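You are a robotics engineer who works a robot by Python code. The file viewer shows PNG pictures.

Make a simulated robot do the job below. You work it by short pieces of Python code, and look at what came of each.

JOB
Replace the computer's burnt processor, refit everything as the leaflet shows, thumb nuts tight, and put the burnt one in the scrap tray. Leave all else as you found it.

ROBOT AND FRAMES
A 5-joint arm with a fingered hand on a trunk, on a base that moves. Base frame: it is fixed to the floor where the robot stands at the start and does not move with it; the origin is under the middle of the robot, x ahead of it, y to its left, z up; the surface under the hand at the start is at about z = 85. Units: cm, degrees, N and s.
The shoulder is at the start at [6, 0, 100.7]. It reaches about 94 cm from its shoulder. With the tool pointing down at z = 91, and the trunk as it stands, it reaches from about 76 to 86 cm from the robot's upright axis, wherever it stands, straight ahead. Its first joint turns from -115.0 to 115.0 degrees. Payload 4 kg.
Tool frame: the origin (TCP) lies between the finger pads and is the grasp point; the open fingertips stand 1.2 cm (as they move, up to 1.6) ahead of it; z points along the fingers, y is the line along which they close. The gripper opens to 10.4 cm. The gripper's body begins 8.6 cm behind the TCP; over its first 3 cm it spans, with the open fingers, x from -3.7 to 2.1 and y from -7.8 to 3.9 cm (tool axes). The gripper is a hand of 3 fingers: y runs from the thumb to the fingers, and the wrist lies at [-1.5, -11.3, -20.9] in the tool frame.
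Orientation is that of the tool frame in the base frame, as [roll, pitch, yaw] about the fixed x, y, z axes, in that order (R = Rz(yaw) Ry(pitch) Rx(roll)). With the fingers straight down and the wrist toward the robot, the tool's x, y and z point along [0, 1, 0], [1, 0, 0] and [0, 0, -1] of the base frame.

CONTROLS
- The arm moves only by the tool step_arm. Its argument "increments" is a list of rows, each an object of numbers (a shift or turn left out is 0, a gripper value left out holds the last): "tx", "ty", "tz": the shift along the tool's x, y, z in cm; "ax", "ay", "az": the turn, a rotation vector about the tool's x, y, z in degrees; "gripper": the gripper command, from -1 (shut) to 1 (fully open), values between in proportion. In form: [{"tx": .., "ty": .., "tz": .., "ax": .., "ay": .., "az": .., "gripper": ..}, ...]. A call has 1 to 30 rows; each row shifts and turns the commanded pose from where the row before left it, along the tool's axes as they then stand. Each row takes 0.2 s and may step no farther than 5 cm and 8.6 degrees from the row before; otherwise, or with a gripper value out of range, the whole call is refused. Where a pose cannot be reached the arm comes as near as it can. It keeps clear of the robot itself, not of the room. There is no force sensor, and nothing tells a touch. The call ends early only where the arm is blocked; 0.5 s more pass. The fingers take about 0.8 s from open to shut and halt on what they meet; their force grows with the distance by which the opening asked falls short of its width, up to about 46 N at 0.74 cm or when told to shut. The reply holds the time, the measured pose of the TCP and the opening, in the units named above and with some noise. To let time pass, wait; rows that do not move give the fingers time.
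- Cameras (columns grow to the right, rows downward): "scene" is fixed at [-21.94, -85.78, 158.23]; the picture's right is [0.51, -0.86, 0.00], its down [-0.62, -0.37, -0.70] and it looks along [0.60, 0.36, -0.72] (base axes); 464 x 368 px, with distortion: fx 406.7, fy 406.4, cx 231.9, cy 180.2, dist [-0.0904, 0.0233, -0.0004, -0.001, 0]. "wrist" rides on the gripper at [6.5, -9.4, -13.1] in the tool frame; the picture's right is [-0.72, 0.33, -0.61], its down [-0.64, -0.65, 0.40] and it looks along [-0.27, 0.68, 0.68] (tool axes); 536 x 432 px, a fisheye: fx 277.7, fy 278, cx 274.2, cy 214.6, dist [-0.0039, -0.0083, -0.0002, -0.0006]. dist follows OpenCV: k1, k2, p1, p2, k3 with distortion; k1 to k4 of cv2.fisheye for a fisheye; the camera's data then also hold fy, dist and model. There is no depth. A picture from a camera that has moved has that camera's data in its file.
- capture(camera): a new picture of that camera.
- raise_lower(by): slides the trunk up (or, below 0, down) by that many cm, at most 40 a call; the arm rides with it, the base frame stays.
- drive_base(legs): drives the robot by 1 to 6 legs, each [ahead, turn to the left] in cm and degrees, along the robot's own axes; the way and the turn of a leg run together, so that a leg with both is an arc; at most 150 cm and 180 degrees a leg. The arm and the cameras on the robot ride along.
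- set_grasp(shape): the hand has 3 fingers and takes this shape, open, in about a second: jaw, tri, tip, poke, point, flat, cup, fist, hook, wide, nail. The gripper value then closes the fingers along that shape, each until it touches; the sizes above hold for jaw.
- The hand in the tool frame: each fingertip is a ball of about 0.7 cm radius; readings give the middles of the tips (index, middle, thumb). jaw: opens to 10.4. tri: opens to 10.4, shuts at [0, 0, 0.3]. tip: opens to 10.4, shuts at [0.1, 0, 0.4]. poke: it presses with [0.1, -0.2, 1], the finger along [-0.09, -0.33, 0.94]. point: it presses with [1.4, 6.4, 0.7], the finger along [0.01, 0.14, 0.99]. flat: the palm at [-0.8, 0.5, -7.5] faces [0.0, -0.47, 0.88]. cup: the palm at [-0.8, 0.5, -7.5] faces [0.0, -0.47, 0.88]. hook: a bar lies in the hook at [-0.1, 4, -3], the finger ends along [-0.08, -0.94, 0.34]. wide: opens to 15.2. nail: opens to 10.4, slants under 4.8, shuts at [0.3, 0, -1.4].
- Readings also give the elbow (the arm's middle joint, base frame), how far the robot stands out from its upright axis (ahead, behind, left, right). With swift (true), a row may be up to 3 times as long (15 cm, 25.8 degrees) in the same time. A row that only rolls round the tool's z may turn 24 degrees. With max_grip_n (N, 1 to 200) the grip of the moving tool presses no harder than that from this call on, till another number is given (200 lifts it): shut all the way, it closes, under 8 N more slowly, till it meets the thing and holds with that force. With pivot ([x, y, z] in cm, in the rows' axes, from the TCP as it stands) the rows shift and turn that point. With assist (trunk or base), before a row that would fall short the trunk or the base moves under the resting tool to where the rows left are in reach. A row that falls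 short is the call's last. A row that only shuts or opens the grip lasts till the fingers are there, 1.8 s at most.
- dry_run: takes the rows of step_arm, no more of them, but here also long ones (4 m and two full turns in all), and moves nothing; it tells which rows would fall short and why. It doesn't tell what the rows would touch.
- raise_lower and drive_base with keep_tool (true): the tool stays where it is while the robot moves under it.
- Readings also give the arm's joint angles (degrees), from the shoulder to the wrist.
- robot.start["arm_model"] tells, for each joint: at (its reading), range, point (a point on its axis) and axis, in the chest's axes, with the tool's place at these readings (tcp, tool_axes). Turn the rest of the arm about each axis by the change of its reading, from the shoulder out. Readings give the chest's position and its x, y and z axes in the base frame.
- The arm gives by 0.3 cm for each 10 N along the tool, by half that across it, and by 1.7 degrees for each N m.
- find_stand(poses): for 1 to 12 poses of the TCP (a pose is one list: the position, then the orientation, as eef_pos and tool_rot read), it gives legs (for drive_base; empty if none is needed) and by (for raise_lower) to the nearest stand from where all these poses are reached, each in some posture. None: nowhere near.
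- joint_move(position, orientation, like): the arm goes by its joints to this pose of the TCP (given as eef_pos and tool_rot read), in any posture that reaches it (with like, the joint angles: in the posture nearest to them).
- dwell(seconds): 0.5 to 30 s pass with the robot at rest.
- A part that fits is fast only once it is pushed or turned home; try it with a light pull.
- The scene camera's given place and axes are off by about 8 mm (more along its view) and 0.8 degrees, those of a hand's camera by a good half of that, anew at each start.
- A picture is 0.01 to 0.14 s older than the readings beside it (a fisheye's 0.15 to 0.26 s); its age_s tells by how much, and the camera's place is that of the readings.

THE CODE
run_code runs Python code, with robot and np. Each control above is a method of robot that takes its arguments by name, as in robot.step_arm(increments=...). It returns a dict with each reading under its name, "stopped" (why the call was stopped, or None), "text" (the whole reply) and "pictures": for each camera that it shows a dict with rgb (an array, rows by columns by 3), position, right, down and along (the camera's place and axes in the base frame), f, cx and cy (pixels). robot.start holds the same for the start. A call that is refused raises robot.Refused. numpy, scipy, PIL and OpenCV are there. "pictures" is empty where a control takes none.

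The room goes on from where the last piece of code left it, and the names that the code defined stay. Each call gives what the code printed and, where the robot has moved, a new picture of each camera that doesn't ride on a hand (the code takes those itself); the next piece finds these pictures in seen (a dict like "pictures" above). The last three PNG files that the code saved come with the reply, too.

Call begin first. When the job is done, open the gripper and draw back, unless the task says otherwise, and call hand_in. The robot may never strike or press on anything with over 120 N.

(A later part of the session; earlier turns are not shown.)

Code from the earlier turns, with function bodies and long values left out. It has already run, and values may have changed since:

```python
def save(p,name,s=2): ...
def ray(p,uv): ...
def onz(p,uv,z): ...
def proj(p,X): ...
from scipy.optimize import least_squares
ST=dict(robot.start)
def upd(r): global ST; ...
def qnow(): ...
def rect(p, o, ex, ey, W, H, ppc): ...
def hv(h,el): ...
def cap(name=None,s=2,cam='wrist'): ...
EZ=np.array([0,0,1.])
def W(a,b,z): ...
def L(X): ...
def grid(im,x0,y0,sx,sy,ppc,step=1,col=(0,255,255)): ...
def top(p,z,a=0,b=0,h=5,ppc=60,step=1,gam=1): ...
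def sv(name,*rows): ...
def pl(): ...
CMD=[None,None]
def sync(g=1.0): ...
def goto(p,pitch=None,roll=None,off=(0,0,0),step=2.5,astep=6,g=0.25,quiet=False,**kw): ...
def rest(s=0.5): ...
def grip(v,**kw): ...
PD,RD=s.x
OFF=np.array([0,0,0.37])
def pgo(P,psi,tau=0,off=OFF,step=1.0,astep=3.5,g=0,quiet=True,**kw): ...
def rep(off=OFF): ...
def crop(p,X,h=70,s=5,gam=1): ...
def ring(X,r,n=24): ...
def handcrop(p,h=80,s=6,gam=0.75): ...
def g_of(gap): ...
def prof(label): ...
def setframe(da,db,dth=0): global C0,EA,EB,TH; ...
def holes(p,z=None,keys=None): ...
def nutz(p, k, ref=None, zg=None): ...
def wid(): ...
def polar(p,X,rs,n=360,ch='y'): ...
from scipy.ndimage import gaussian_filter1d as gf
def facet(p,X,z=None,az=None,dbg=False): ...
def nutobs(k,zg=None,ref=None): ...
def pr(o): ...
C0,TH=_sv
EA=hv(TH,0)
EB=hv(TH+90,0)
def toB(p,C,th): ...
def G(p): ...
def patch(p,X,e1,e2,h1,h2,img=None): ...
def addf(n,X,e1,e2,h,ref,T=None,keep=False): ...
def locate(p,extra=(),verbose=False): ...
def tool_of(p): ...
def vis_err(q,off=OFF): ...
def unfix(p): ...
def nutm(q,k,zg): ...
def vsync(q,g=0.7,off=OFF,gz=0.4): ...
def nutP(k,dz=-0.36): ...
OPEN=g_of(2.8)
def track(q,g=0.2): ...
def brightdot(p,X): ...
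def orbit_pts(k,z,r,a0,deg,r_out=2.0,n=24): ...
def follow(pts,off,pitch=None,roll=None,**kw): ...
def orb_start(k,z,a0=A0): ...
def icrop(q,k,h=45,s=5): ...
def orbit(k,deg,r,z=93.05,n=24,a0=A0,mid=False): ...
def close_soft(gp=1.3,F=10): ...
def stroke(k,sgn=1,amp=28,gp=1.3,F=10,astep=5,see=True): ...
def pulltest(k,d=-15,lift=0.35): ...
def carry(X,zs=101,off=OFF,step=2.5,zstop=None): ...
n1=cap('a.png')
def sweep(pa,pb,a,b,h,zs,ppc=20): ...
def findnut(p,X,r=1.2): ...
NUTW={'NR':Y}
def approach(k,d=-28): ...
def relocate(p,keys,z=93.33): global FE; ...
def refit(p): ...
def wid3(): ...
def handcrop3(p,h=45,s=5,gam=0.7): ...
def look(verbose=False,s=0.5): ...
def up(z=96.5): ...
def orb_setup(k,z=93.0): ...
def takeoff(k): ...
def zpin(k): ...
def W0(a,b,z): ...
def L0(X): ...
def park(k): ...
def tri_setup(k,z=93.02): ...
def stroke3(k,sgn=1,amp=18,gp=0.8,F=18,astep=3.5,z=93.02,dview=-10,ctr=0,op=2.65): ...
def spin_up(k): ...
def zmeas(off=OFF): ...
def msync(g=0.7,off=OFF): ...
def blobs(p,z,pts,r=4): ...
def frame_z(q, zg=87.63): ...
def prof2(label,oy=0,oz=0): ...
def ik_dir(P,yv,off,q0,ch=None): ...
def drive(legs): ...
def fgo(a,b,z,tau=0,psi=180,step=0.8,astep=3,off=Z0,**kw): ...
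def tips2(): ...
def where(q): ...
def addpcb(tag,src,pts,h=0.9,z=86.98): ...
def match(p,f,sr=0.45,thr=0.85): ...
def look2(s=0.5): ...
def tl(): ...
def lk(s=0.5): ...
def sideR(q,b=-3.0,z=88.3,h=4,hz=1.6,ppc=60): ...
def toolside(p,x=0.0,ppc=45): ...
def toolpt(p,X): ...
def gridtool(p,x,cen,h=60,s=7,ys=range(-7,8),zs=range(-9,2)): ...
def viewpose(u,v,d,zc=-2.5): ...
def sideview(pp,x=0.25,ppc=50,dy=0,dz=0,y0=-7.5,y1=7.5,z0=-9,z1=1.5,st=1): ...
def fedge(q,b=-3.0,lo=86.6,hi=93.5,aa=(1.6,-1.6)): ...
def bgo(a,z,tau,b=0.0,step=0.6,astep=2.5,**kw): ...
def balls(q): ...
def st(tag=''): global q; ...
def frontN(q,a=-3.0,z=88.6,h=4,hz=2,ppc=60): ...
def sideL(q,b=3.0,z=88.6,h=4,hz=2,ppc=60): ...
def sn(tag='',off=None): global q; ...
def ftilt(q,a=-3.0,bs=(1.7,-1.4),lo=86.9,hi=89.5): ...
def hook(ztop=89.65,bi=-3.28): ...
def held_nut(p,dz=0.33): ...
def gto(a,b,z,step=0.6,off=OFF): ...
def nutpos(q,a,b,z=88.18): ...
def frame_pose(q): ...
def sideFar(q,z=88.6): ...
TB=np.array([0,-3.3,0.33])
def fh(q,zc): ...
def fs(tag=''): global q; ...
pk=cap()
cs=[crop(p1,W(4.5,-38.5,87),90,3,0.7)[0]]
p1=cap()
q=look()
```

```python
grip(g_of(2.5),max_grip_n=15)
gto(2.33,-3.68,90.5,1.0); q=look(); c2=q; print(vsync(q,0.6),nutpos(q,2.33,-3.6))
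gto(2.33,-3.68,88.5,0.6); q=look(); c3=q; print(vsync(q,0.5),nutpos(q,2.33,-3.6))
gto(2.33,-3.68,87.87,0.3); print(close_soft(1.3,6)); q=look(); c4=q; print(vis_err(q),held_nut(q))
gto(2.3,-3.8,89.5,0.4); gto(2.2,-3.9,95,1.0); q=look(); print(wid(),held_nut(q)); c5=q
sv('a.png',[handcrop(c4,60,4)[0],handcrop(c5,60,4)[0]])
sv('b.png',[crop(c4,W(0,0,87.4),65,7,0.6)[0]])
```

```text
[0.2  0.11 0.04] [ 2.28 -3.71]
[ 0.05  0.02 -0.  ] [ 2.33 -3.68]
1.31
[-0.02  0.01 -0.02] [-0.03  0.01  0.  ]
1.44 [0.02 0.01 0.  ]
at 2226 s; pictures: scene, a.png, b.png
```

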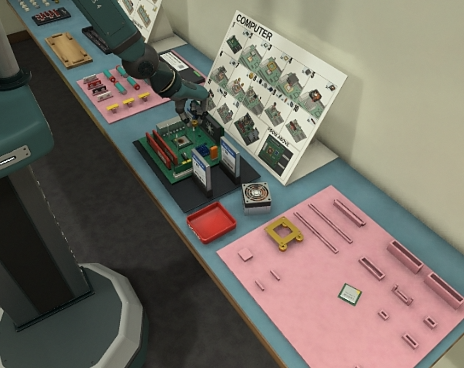

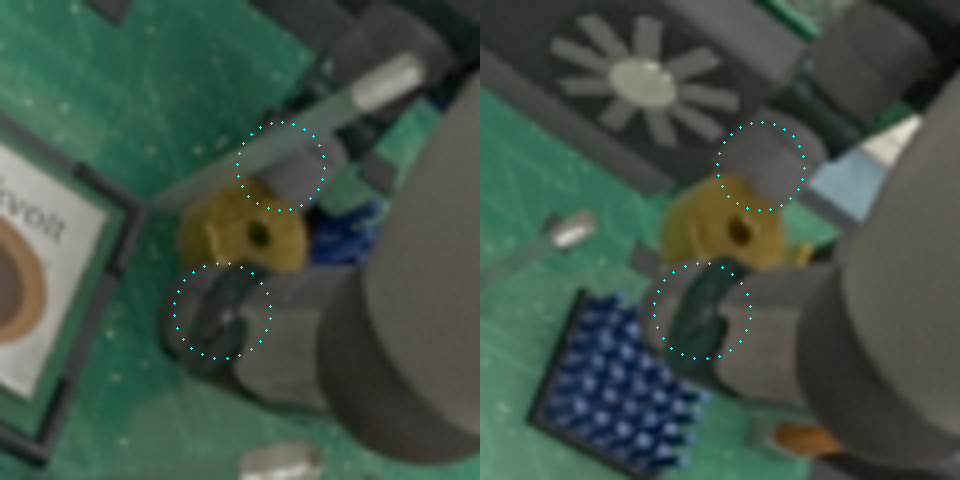

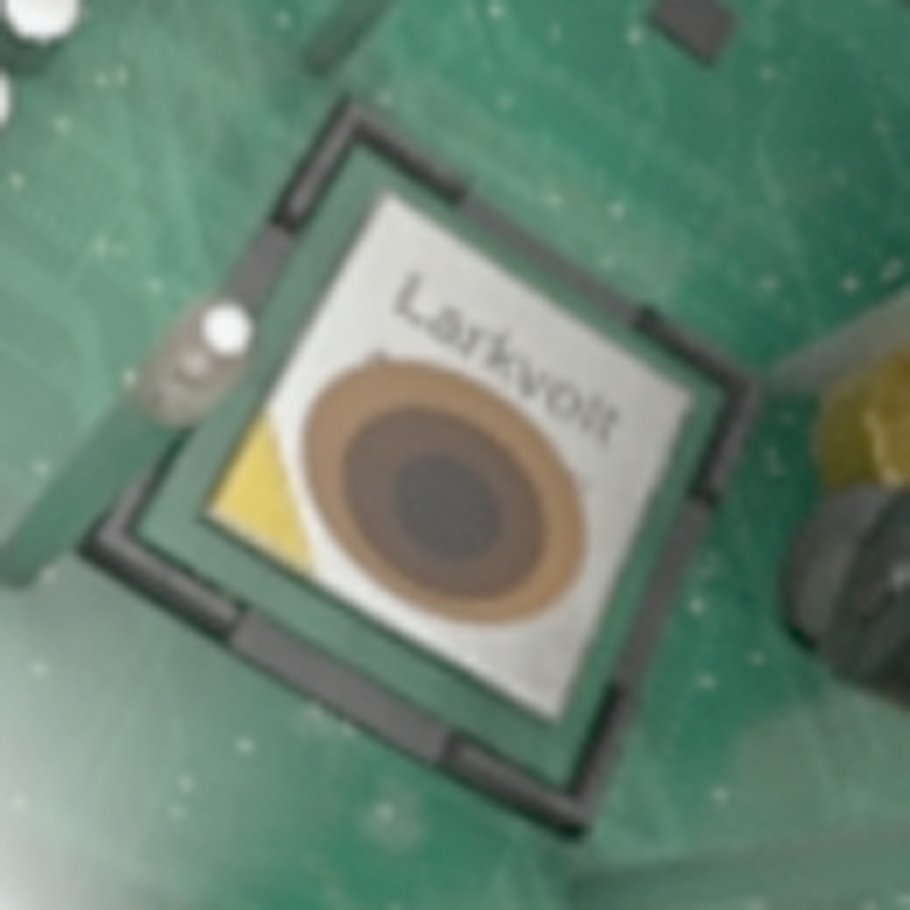

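```python
X=W(2.0,-47.0,0); carry(X+[0,0,88.5],zs=102); rest(); sync(0.5)
goto(X+[0,0,87.1],off=OFF,step=0.7,g=0.3,quiet=True); goto(X+[0,0,86.58],off=OFF,step=0.25,g=0,quiet=True); rest(); rep()
grip(g_of(2.1),max_grip_n=6); grip(OPEN); rest(); goto(X+[0,0,90],off=OFF,step=1,quiet=True); rest(); a1=cap()
NUTW['NL']=onz(a1,findnut(a1,X+[0,0,86.95]),86.95); print(L(NUTW['NL']))
goto(W(4,-61,94),PD,RD,off=OFF,quiet=True); rest(); n1=cap(); save(n1,'a.png',2)
goto(W(9,-62,90),PD,RD,off=OFF,quiet=True); rest(); n2=cap()
sv('b.png',[crop(n1,W(6.5,-57,86.3),55,7,0.8)[0],crop(n2,W(6.5,-57,86.3),55,7,0.8)[0]])
goto(W(9,-62,97),PD,RD,off=OFF,quiet=True)
```

```text
at [  1.92 -47.13  86.63] err [-0.08 -0.13  0.05] rerr [-0.04 -0.05 -0.02] gap 1.73 tips [0.07 1.43 0.23] [-0.02 -1.41  0.15]
[  1.84 -46.94  86.95]
Traceback (most recent call last):
  File "code169", line 5, in <module>
    goto(W(4,-61,94),PD,RD,off=OFF,quiet=True); rest(); n1=cap(); save(n1,'a.png',2)
    ~~~~^^^^^^^^^^^^^^^^^^^^^^^^^^^^^^^^^^^^^^
  File "code21", line 36, in goto
    r=send(path(p,pitch,roll,off,step,astep),**kw)
           ~~~~^^^^^^^^^^^^^^^^^^^^^^^^^^^^^
  File "code21", line 27, in path
    if not ok: raise Exception('unreachable %s'%qe)
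               ^^^^^^^^^^^^^^^^^^^^^^^^^^^^^^^^^^^^
Exception: unreachable [-40.78  89.38  12.3   41.32  -0.  ]
at 2240 s; pictures: scene
```

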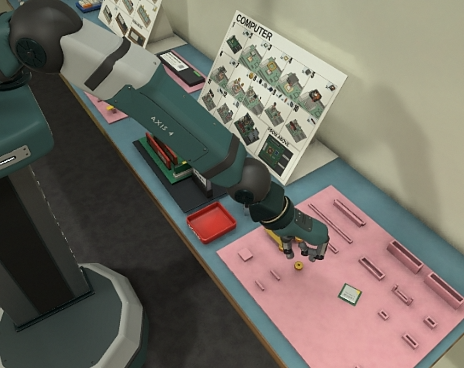

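```python
carry(W(0,0,102),zs=102); upd(robot.set_grasp(shape='nail')); grip(g_of(2.9),max_grip_n=15); rest(1.0); ft=np.array(ST['fingertips']); print(ft)
NC=np.array([0.2,-0.07,-0.61])
pgo(W(0.07,0,95),0,-1.2,off=NC,step=1.5); q=look(); print(vsync(q,0.8,NC))
pgo(W(0.07,0,91.5),0,-1.2,off=NC,step=1.0); q=look(); print(vsync(q,0.7,NC),balls(q))
pgo(W(0.07,0,88.2),0,-1.2,off=NC,step=0.5); sn('low',NC); vsync(q,0.5,NC); c0=crop(q,W(0,0,87.6),70,5,0.6)[0]
pgo(W(0.07,0,87.36),0,-1.2,off=NC,step=0.15); sn('down',NC)
sv('a.png',[c0,crop(q,W(0,0,87.6),70,5,0.6)[0]])
```

```text
[[ 0.29  2.17 -1.39]
 [-0.91 -0.44 -4.76]
 [ 0.18 -2.21 -1.44]]
[-0.18 -0.   -0.09]
[ 0.04 -0.03 -0.11] (array([ 2.33,  0.08, 92.22]), array([-2.05, -0.03, 92.17]))
low t 2255.8 err [ 0.1   0.11 -0.08] I [ 2.39  0.22 88.94] T [-1.99  0.11 88.9 ] tips [ 0.29  2.17 -1.39] [ 0.18 -2.21 -1.44] corr [ 0.1  -0.07]
down t 2257.7 err [0.03 0.08 0.11] I [ 2.32  0.19 88.29] T [-2.09  0.05 88.34] tips [ 0.29  2.17 -1.39] [ 0.15 -2.24 -1.51] corr [ 0.02 -0.03]
at 2258 s; pictures: scene, a.png
```

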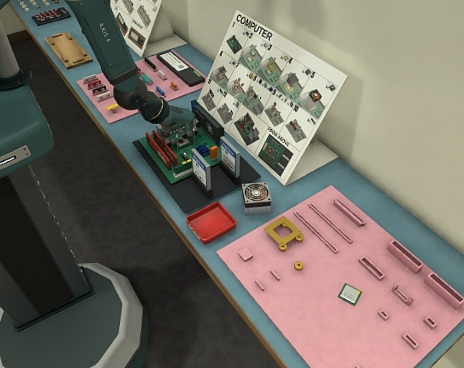

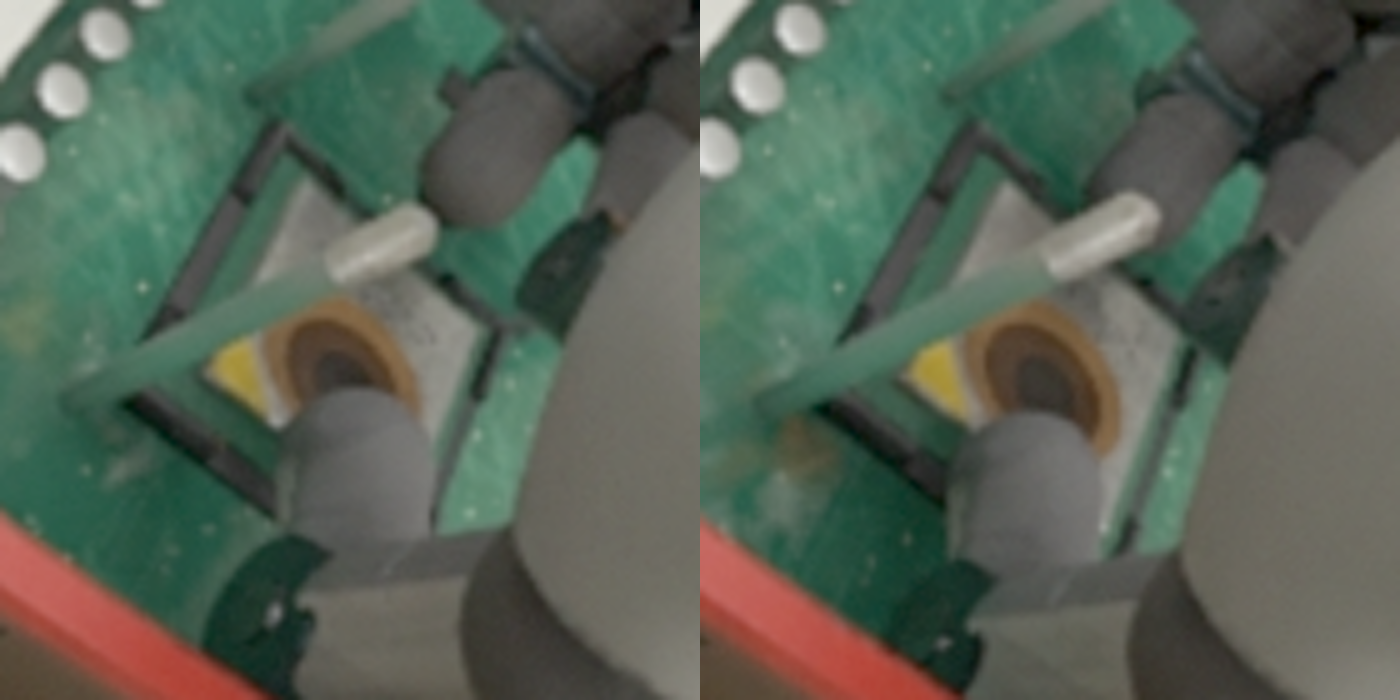

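```python
grip(g_of(1.7),max_grip_n=6); sn('closed',NC); print(wid()); cs=[crop(q,W(0,0,87.6),70,4,0.6)[0]]; cpu0=q
pgo(W(0.07,0,88.2),0,-1.2,off=NC,step=0.4); sn('lift',NC); print(wid()); cs.append(crop(q,W(0,0,87.6),70,4,0.6)[0])
sv('a.png',cs)
```

```text
closed t 2260.3 err [-0.05  0.04  0.15] I [ 1.71  0.05 88.36] T [-1.62  0.1  88.41] tips [ 0.19  1.63 -1.42] [ 0.23 -1.69 -1.54] corr [0.07 0.09]
1.92
lift t 2261.8 err [0.03 0.07 0.01] I [ 1.78  0.08 89.06] T [-1.47  0.18 89.09] tips [ 0.19  1.63 -1.42] [ 0.29 -1.62 -1.52] corr [ 0.17 -0.05]
1.85
at 2262 s; pictures: scene, a.png
```

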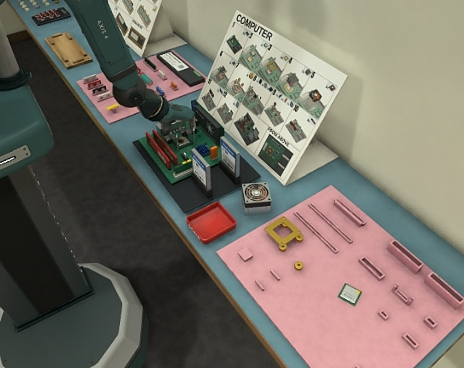

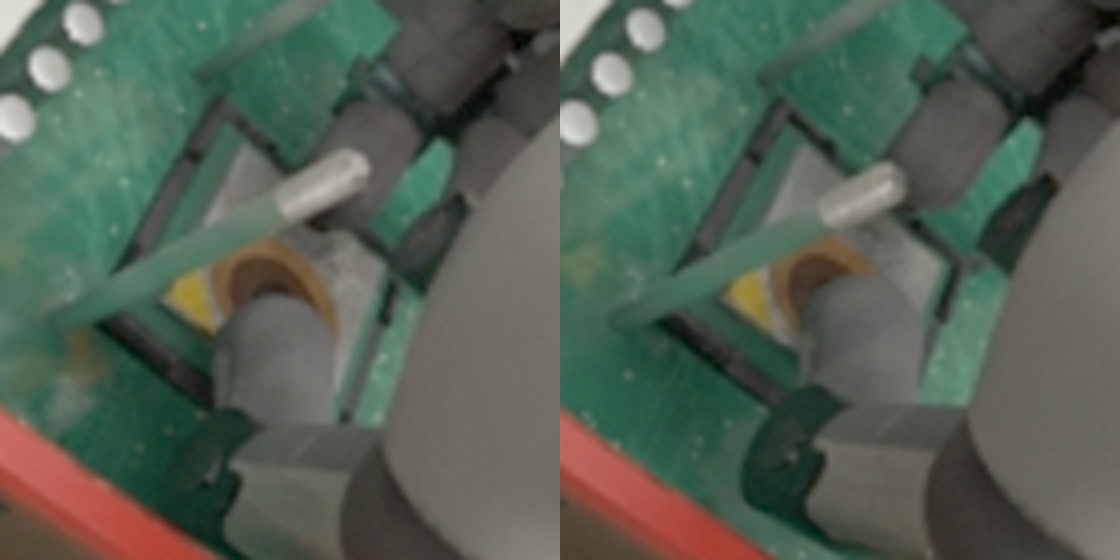

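```python
for z in(87.6,87.4,87.25):
    pgo(W(0.0,-0.08,z),0,-1.2,off=NC,step=0.15); sn('lid %.2f'%z,NC)
pgo(W(0.0,-0.08,88.2),0,-1.2,off=NC,step=0.4); grip(g_of(2.85),max_grip_n=15)
for z in(87.4,87.25,87.1):
    pgo(W(0.0,-0.08,z),0,-1.2,off=NC,step=0.15); sn('rim %.2f'%z,NC)
sv('a.png',[crop(q,W(0,0,87.6),70,5,0.6)[0]])
```

```text
lid 87.60 t 2263.4 err [-0.04  0.01  0.13] I [ 1.64 -0.06 88.58] T [-1.61  0.05 88.6 ] tips [ 0.19  1.63 -1.42] [ 0.29 -1.62 -1.52] corr [-0.03  0.06]
lid 87.40 t 2264.6 err [0.04 0.1  0.1 ] I [ 1.72  0.04 88.35] T [-1.48  0.17 88.36] tips [ 0.19  1.63 -1.42] [ 0.32 -1.57 -1.5 ] corr [-0.04 -0.02]
lid 87.25 t 2265.7 err [0.02 0.05 0.28] I [ 1.69  0.1  88.33] T [-1.5   0.14 88.4 ] tips [ 0.31  1.61 -1.37] [ 0.35 -1.57 -1.51] corr [0.01 0.  ]
rim 87.40 t 2269.6 err [0.08 0.09 0.16] I [ 2.15  0.07 88.34] T [-1.99  0.06 88.42] tips [ 0.23  2.01 -1.36] [ 0.22 -2.13 -1.5 ] corr [-0.03 -0.09]
rim 87.25 t 2270.8 err [ 0.11 -0.07  0.17] I [ 2.18 -0.1  88.2 ] T [-1.96 -0.03 88.44] tips [ 0.23  2.01 -1.36] [ 0.29 -2.12 -1.67] corr [0.03 0.03]
rim 87.10 t 2272.2 err [0.08 0.12 0.16] I [ 2.34  0.07 88.16] T [-2.08 -0.04 88.05] tips [ 0.2   2.21 -1.47] [ 0.1  -2.22 -1.44] corr [0.03 0.02]
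at 2272 s; pictures: scene, a.png
```

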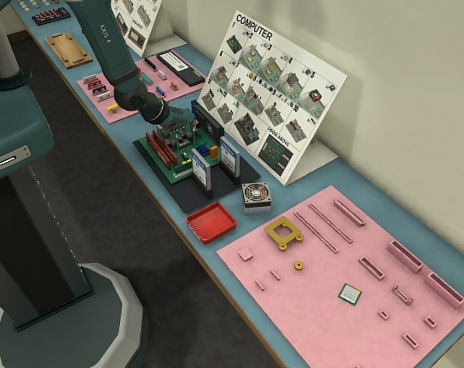

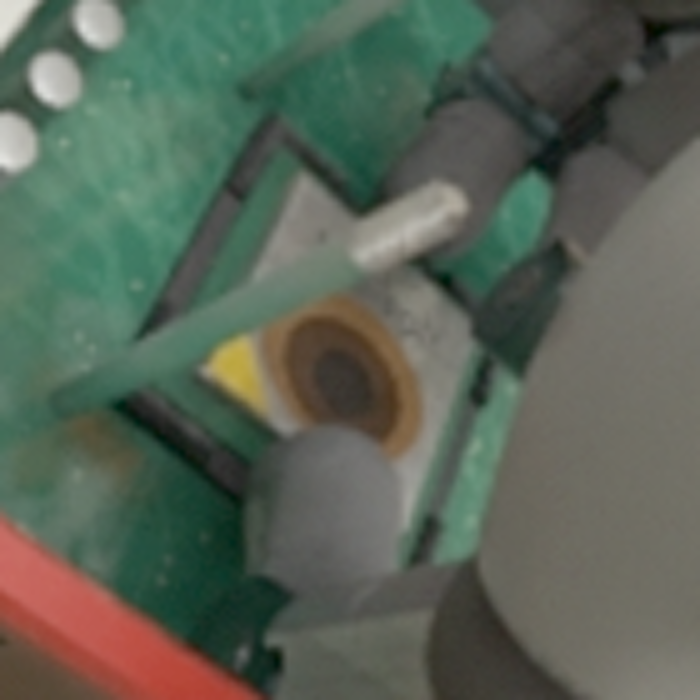

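```python
grip(g_of(1.7),max_grip_n=6); sn('closed',NC); print(wid()); cs=[crop(q,W(0,0,87.6),70,4,0.6)[0]]; cpu0=q
pgo(W(0.0,-0.08,88.0),0,-1.2,off=NC,step=0.3); sn('lift',NC); print(wid()); cs.append(crop(q,W(0,0,87.6),70,4,0.6)[0])
sv('a.png',cs)
```

```text
closed t 2273.4 err [0.06 0.07 0.18] I [ 2.16  0.06 88.15] T [-1.99  0.19 88.19] tips [ 0.25  2.04 -1.45] [ 0.38 -2.11 -1.55] corr [0.04 0.11]
2.75
lift t 2274.9 err [ 0.04 -0.02  0.07] I [ 2.13 -0.03 88.95] T [-2.02 -0.06 88.91] tips [ 0.25  2.04 -1.45] [ 0.21 -2.11 -1.5 ] corr [-0.05 -0.05]
2.75
at 2275 s; pictures: scene, a.png
```

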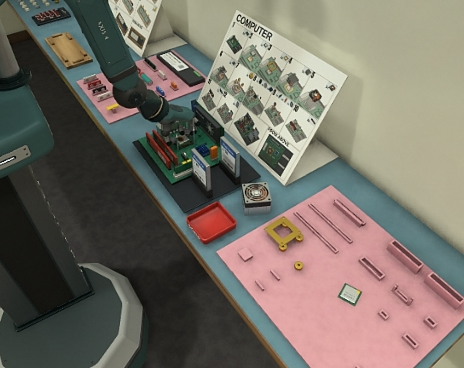

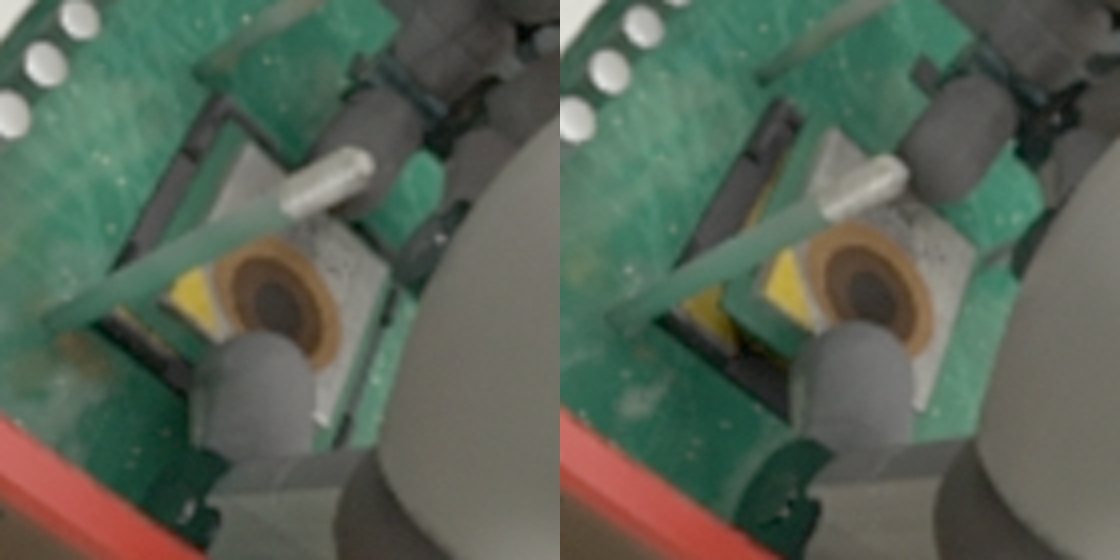

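```python
pgo(W(0.1,-0.08,91),0,-1.2,off=NC,step=0.6); pgo(W(0.1,-0.08,96),0,-1.2,off=NC,step=1.0); q=look(); so1=q; print(wid())
pgo(W(0.1,-0.08,101),0,-1.2,off=NC,step=1.2)
goto(W(-7.5,-26.5,101),PD,RD,off=NC,step=1.5,quiet=True); goto(W(-7.5,-26.5,93),PD,RD,off=NC,step=1.2,quiet=True); rest(); pt=cap(); print(wid())
sv('a.png',[top(so1,87.15,0,0,3.2,130,gam=0.6)]); save(pt,'b.png',2); sv('c.png',[top(pt,87.0,-7,-27,7,50,gam=0.8)])
```

```text
2.75
2.68
at 2286 s; pictures: scene, a.png, b.png, c.png
```

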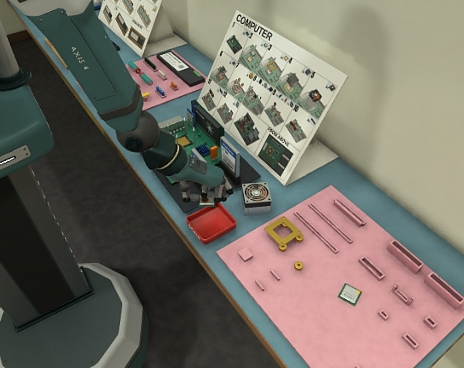

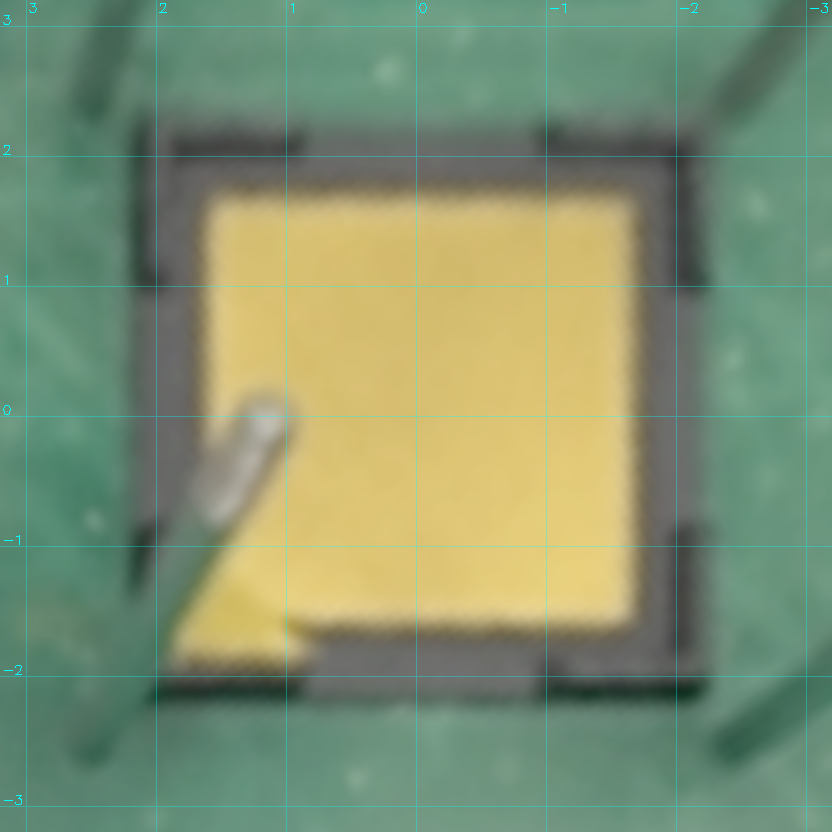

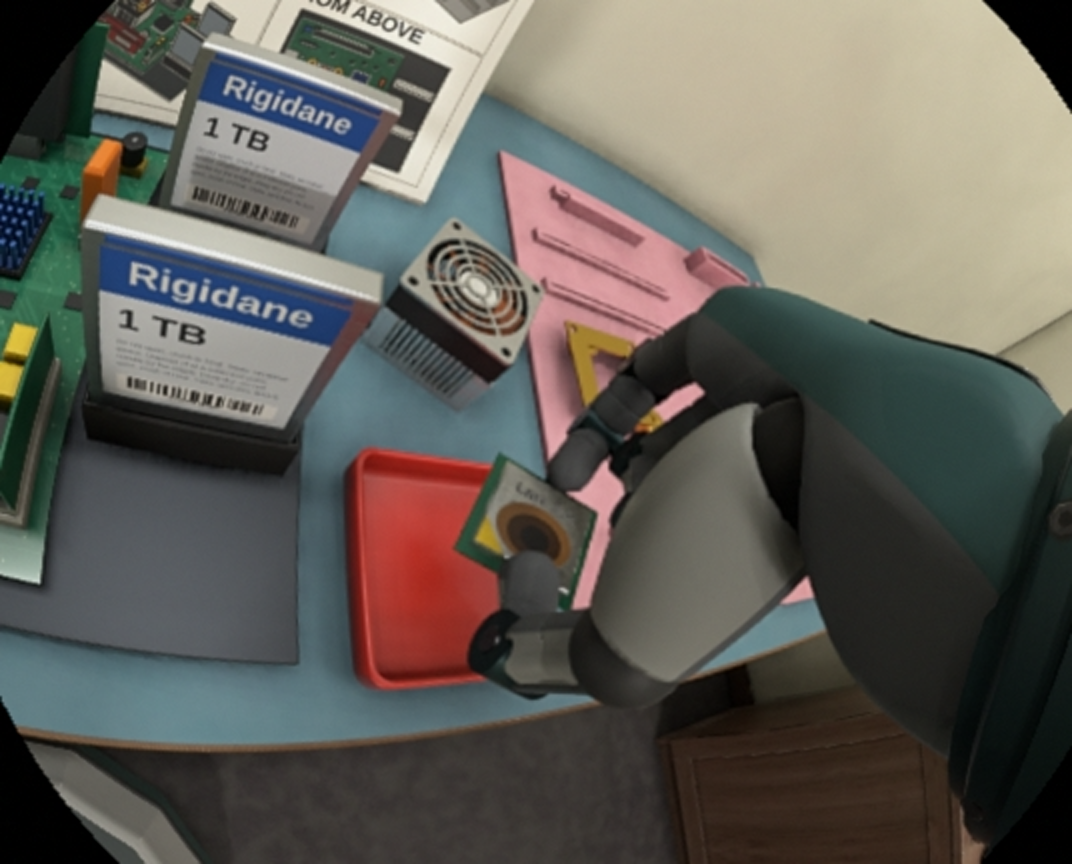

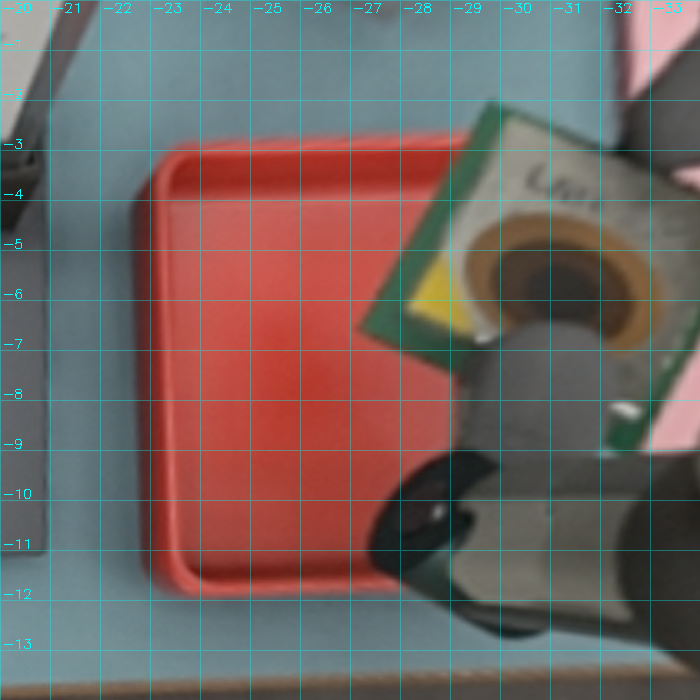

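```python
Pt=W(-8.05,-26.9,0)
goto(Pt+[0,0,89],PD-10,RD,off=NC,step=1.0,g=0.4); goto(Pt+[0,0,86.9],off=NC,step=0.5,g=0.3); goto(Pt+[0,0,86.08],off=NC,step=0.2,g=0); rest(); p1=cap(); rep(NC)
grip(g_of(3.3),max_grip_n=6); rest(); p2=cap()
goto(Pt+[0,0,88],off=NC,step=0.4,g=0,quiet=True); goto(Pt+[0,0,95],PD,RD,off=NC,step=1.2,quiet=True); rest(); p3=cap()
sv('a.png',[crop(x,Pt+[0,0,86],90,3,0.8)[0] for x in(p1,p2,p3)])
```

```text
at [ -8.16 -26.67  89.18] err [-0.11  0.23  0.18] rerr [-0.1  -0.07 -0.14] q [-55.7  48.9 124.4 -40.4  -0.1] gap 2.5
at [ -8.06 -27.02  87.16] err [-0.01 -0.12  0.26] rerr [ 0.24 -0.17 -0.04] q [-55.6  52.5 122.1 -41.3  -0.2] gap 2.48
at [ -7.84 -26.99  87.01] err [ 0.21 -0.09  0.93] rerr [ 0.97 -0.1  -0.18] q [-55.7  52.5 121.5 -40.   -0.2] gap 2.54
at [ -7.84 -26.99  86.99] err [ 0.21 -0.09  0.91] rerr [ 1.17 -0.1  -0.18] gap 2.57 tips [ 0.3   2.07 -1.22] [ 0.08 -2.16 -1.55]
at 2296 s; pictures: scene, a.png
```

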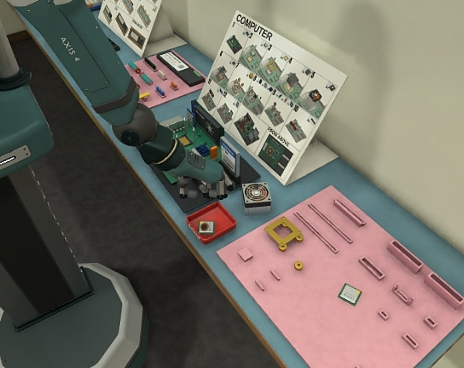

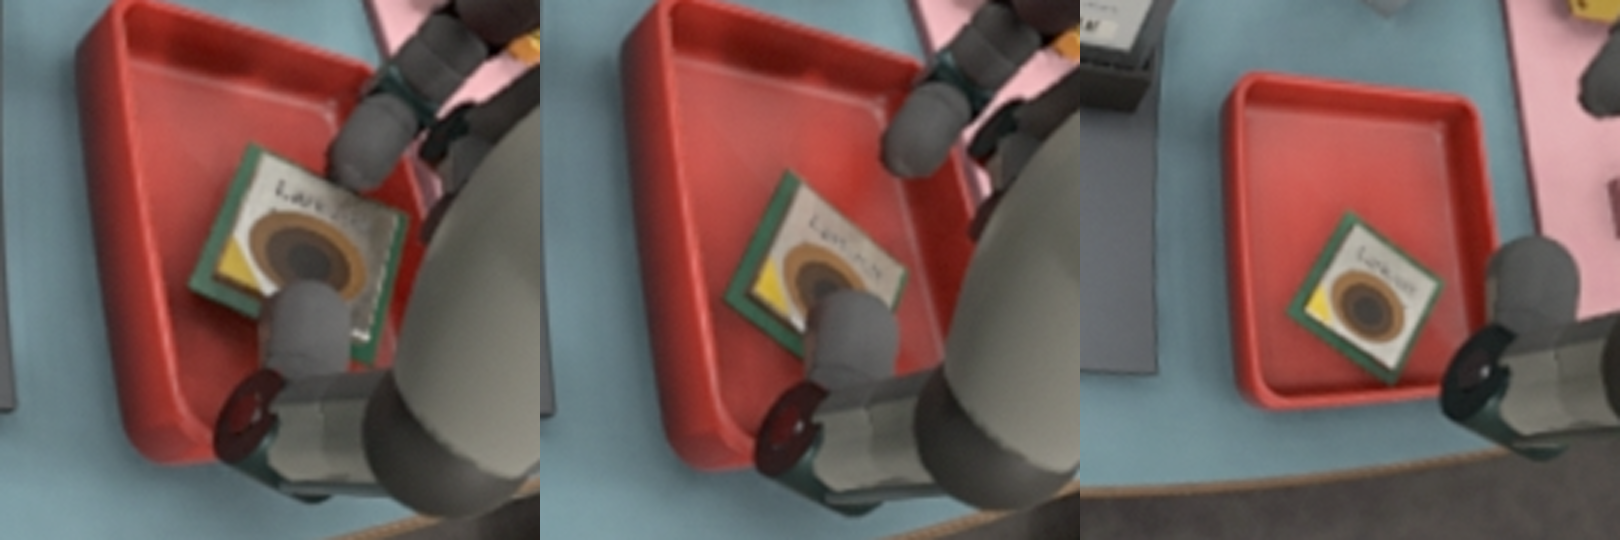

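```python
goto(W(-4,-27,103),PD,RD,off=NC,step=2,quiet=True)
print('axis',L(np.r_[ST['robot x, y, heading'][:2],0]),ST['stands out'])
drive([[40,0]])
goto(W(-20,-75,108),PD,RD,off=NC,step=3.5,quiet=True); rest(); d1=cap(); save(d1,'a.png',2)
im=rect(d1,W(10,-60,0),-EB,-EA,90,100,8); sv('b.png',[grid(im,-60,10,-1,-1,8,10)])
goto(W(4,-61,93),PD,RD,off=NC,step=3.5,quiet=True); rest(); n1=cap()
goto(W(10,-62,89),PD,RD,off=NC,quiet=True); rest(); n2=cap()
sv('c.png',[crop(n1,W(6.5,-57,86.3),55,7,0.8)[0],crop(n2,W(6.5,-57,86.3),55,7,0.8)[0]])
goto(W(9,-62,95),PD,RD,off=NC,quiet=True)
```

```text
axis [-50.84   6.43   0.  ] [37.7, 28.6, 52.9, 32.6]
shoulder [-50.91 -40.24 122.51] heading -89.87
at 2309 s; pictures: scene, a.png, b.png, c.png
```

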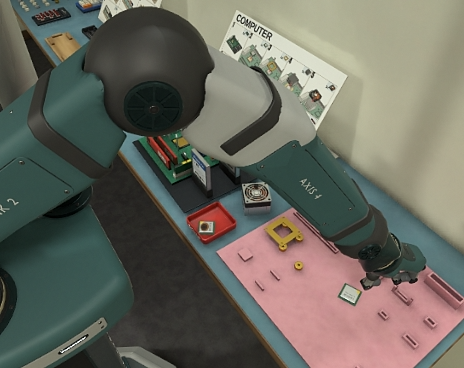

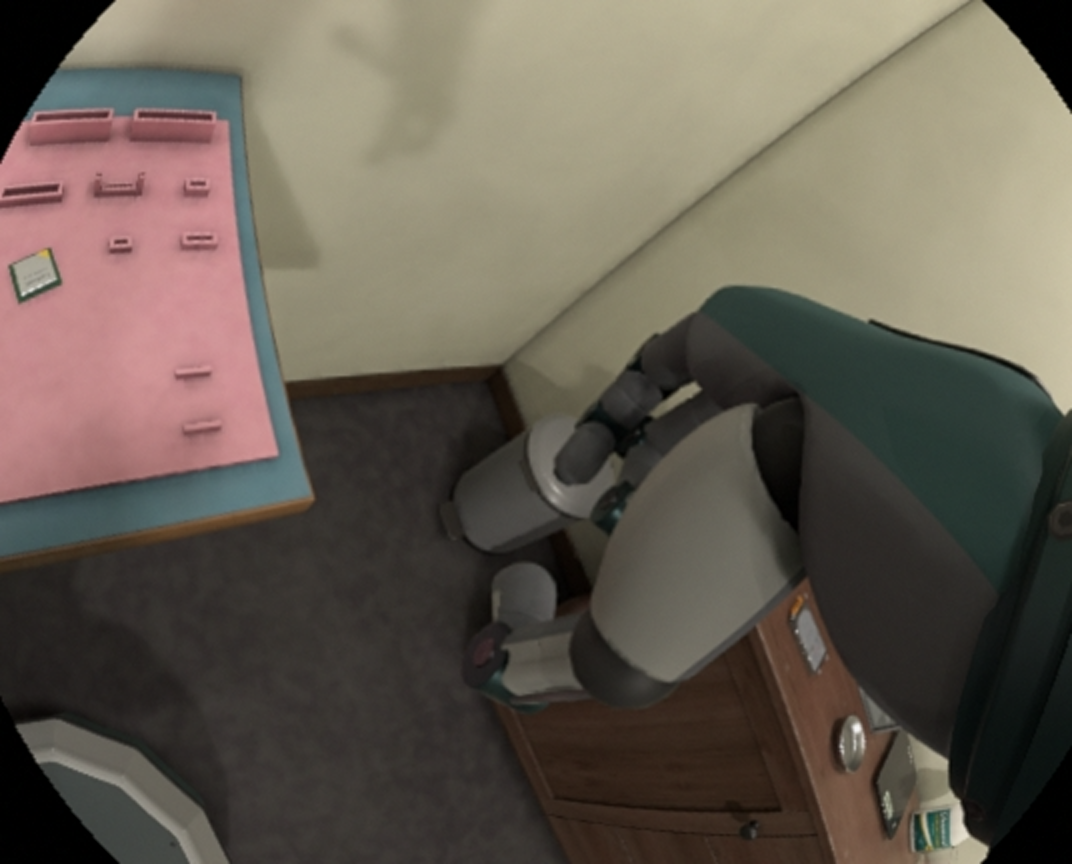

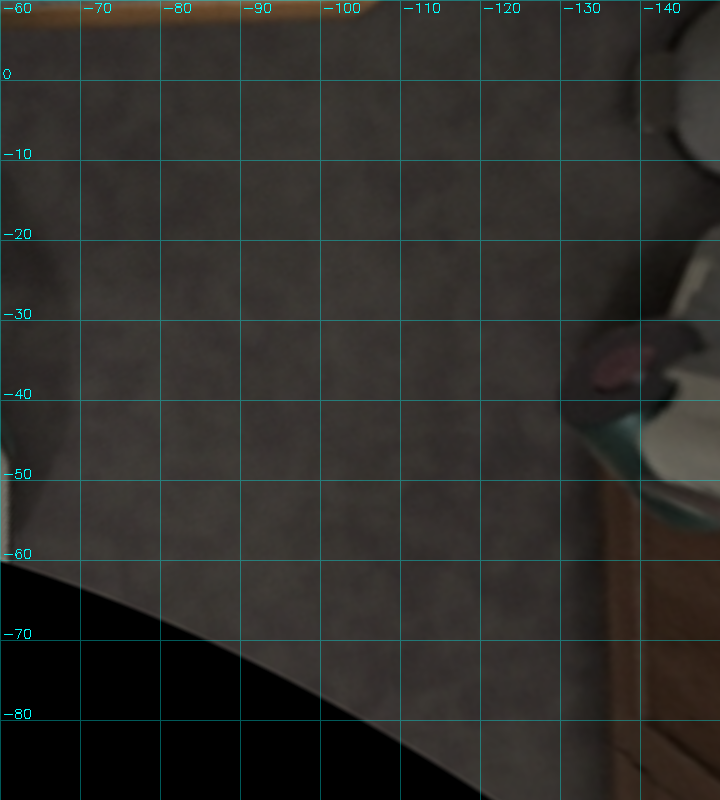

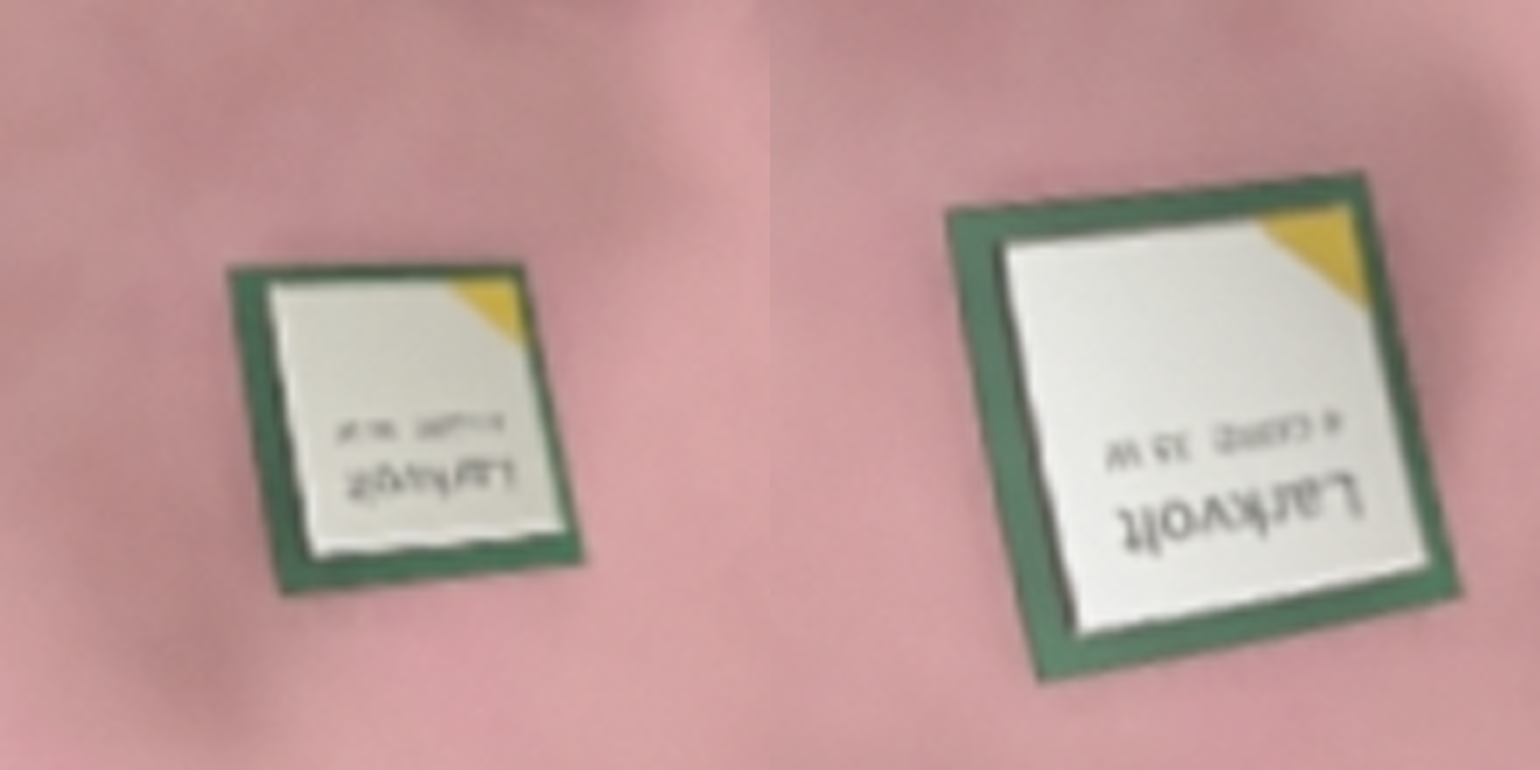

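```python
def uvof(p,X,h,s,pt):
    u,v=np.round(proj(p,X)[0]).astype(int); return np.array([u-h+(pt[0]+0.5)/s-0.5,v-h+(pt[1]+0.5)/s-0.5])
Xc=W(6.5,-57,86.3)
lid1=[(270,285),(517,281),(564,530),(313,557)]; lid2=[(1006-770,244),(1349-770,205),(1427-770,561),(1079-770,634)]
sub1=[(227,269),(524,265),(586,562),(280,597)]; sub2=[(946-770,211),(1364-770,173),(1465-770,595),(1040-770,683)]
def tri2(obs):
    A=np.zeros((3,3)); b=np.zeros(3)
    for p,uv in obs:
        d=ray(p,uv)[0]; M=np.eye(3)-np.outer(d,d); A+=M; b+=M@p['position']
    return np.linalg.solve(A,b)
for nm_,l1,l2 in(('lid',lid1,lid2),('sub',sub1,sub2)):
    Pts=np.array([L(tri2([(n1,uvof(n1,Xc,55,7,x)),(n2,uvof(n2,Xc,55,7,y))])) for x,y in zip(l1,l2)]); print(nm_,Pts,np.linalg.norm(Pts-np.roll(Pts,1,0),axis=1),Pts.mean(0))
for z in(86.1,86.3,86.5):
    Pts=np.array([L(onz(n2,uvof(n2,Xc,55,7,y),z)) for y in lid2]); print(z,np.linalg.norm(Pts-np.roll(Pts,1,0),axis=1),Pts.mean(0),[round(np.degrees(np.arctan2(*(Pts[i]-Pts.mean(0))[1::-1])),1) for i in range(4)])
```

```text
lid [[  7.32 -55.55  86.05]
 [  8.55 -58.41  85.98]
 [  5.66 -59.51  86.06]
 [  4.46 -56.71  86.03]] [3.09 3.11 3.09 3.05] [  6.5  -57.55  86.03]
sub [[  7.53 -55.07  85.62]
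 [  8.96 -58.57  85.68]
 [  5.46 -59.94  85.87]
 [  4.01 -56.52  85.73]] [3.81 3.77 3.77 3.72] [  6.49 -57.53  85.73]
86.1 [3.08 3.04 3.07 3.05] [  6.49 -57.58  86.1 ] [np.float64(67.3), np.float64(-22.0), np.float64(-112.5), np.float64(157.9)]
86.3 [3.04 3.   3.03 3.01] [  6.45 -57.52  86.3 ] [np.float64(67.3), np.float64(-22.0), np.float64(-112.5), np.float64(157.9)]
86.5 [3.   2.96 2.99 2.97] [  6.41 -57.47  86.5 ] [np.float64(67.3), np.float64(-22.0), np.float64(-112.5), np.float64(157.9)]
at 2309 s; pictures: none, as the robot has not moved
```

```python
def sqfit(p,c,th,z,half=1.53,sr=0.3,chan=lambda A:A[...,0],sides=(0,1,2,3),thr=25,fitz=False):
    # c: board a,b ; th: heading of an edge normal (deg, board); bright inside
    c=np.array(c,float)
    for it in range(3):
        obs=[]
        for k in sides:
            n=hv(TH+th+90*k,0); t=hv(TH+th+90*k+90,0)
            for s in np.linspace(-0.82,0.82,12)*half:
                o=W(c[0],c[1],z)+n*(half-sr)+t*(s-0.1); A=chan(rect(p,o,n,t,2*sr,0.2,100).astype(float)).mean(0)
                g=-np.gradient(gf(A,2.5)); i=g.argmax()
                if 2<i<len(g)-3 and A[:i].max()-A[i:].min()>thr:
                    i=i+0.5*(g[i-1]-g[i+1])/(g[i-1]-2*g[i]+g[i+1]-1e-9); obs.append((k,L(o+t*0.1+n*(i+.5)/100)[:2]))
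        def f(x):
            return np.array([(P-x[:2])@[np.cos(np.radians(x[2]+90*k)),np.sin(np.radians(x[2]+90*k))]-(x[3] if fitz else half) for k,P in obs])
        r=least_squares(f,[c[0],c[1],th,half],loss='cauchy',f_scale=0.025); c=r.x[:2]; th=r.x[2]; sr=max(0.16,sr*0.7)
    inl=np.abs(r.fun)<0.05
    return np.round(r.x,3),[int(sum(inl[i] for i,o in enumerate(obs) if o[0]==k)) for k in range(4)]
print(sqfit(n2,(6.5,-57.57),22.7,86.08,fitz=True),sqfit(n1,(6.5,-57.57),22.7,86.08,fitz=True))
goto(W(4,-45,100),PD,RD,off=NC,quiet=True,step=3.5); drive([[41.3,0]])
CP=np.array([6.5,-57.57]); CT=22.7
pgo(W(*CP,92),CT,-1.2,off=NC,step=3.0,grip=g_of(3.15),max_grip_n=15); rest(); sync(0.6); p=cap(); print(qnow(),ST['fingertips'],sqfit(p,CP,CT,86.08))
save(p,'a.png',2)
```

```text
(array([  6.47, -57.59,  22.66,   1.53]), [12, 12, 12, 12]) (array([  6.46, -57.45,  22.23,   1.53]), [12, 12, 12, 12])
shoulder [-50.63 -81.28 122.4 ] heading -89.66
[-110.7   50.8   98.6   -7.4   -1.8] [[0.21, 2.37, -1.34], [-0.95, -0.47, -4.64], [0.05, -2.41, -1.47]] (array([  6.54, -57.68,  22.85,   1.53]), [12, 12, 12, 12])
at 2318 s; pictures: scene, a.png
```

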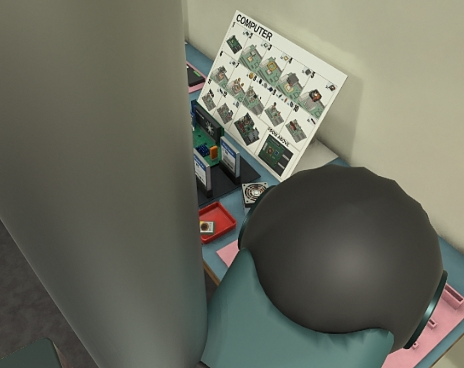

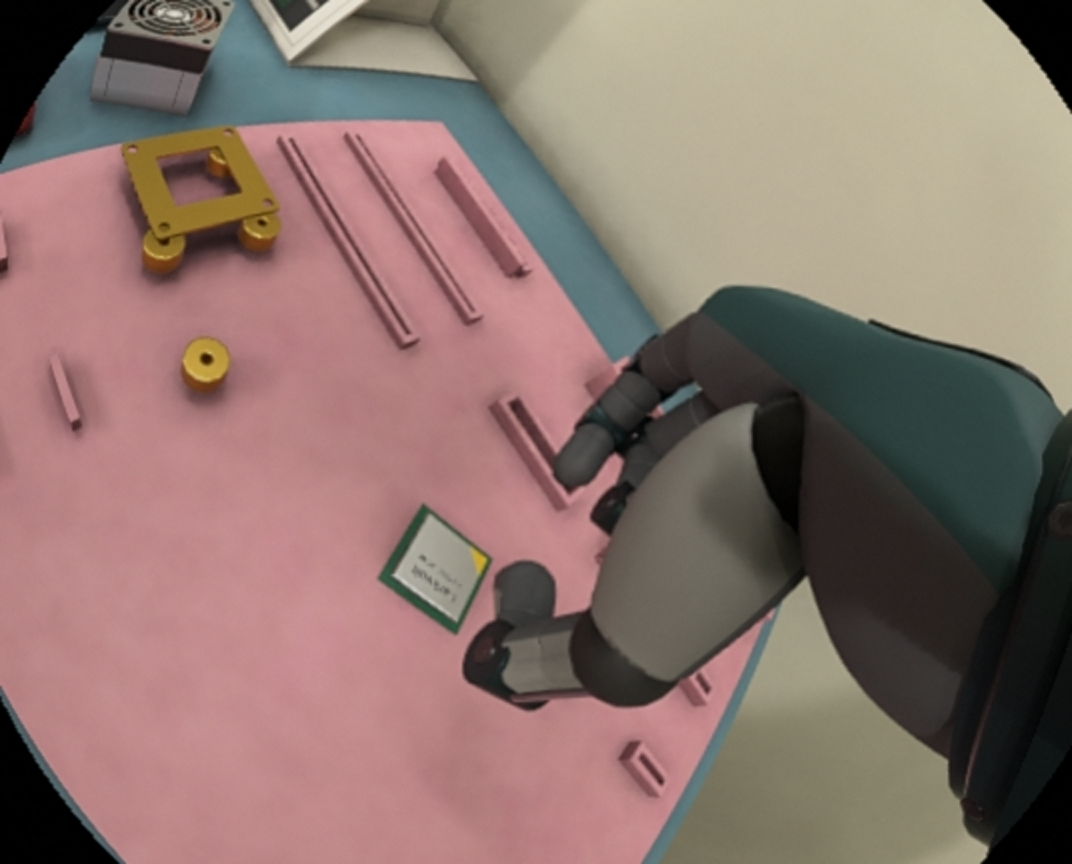

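```python
def cpu_align(CP,CT,zs,zl=86.08,tau=-1.2,bias=0.07,fit_th=None):
    global p
    for z,st_ in zs:
        pgo(W(*CP,z)+hv(TH+CT,0)*bias,CT,tau,off=NC,step=st_); rest(); p=cap(); r,n=sqfit(p,CP,CT if fit_th is None else fit_th,zl)
        a,R=tool_of(p); X=L(a+R@NC); tgt=r[:2]+bias*np.array([np.cos(np.radians(CT)),np.sin(np.radians(CT))]); e=X[:2]-tgt
        print(z,'cpu',r,n,'hand-cpu',e,'z',round(X[2],2),balls(p))
        if z>zl+0.3: CMD[0]=CMD[0]+0.8*(EA*e[0]+EB*e[1])+EZ*0.4*(X[2]-z)
CP=np.array([6.52,-57.65]); CT=22.8
cpu_align(CP,CT,[(88.5,1.0),(86.9,0.5),(86.45,0.25),(85.62,0.15)])
c0=crop(p,W(*CP,86),70,4,0.6)[0]
grip(g_of(1.7),max_grip_n=6); rest(); print(wid(),tl()); p=cap(); c1_=crop(p,W(*CP,86),70,4,0.6)[0]
pgo(W(*CP,86.9),CT,-1.2,off=NC,step=0.4); rest(); p=cap(); print(wid())
sv('a.png',[c0,c1_,crop(p,W(*CP,86.5),70,4,0.6)[0]])
```

```text
88.5 cpu [  6.6  -57.62  22.96   1.53] [12, 12, 12, 4] hand-cpu [ 0.09 -0.17] z 88.53 (array([  8.98, -56.81,  89.3 ]), array([  4.63, -58.79,  89.34]))
86.9 cpu [  6.53 -57.59  23.21   1.53] [12, 12, 6, 7] hand-cpu [-0.07 -0.03] z 86.97 (array([  8.75, -56.64,  87.76]), array([  4.4 , -58.63,  87.79]))
86.45 cpu [  6.51 -57.58  23.4    1.53] [12, 12, 5, 9] hand-cpu [0.08 0.02] z 86.47 (array([  8.88, -56.57,  87.25]), array([  4.53, -58.56,  87.29]))
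85.62 cpu [  6.65 -57.64  23.2    1.53] [12, 12, 6, 12] hand-cpu [-0.04  0.05] z 85.77 (array([  8.91, -56.6 ,  86.55]), array([  4.55, -58.59,  86.58]))
2.71 (array([  8.6 , -56.82,  86.45]), array([  4.84, -58.49,  86.46]))
2.71
at 2328 s; pictures: scene, a.png
```

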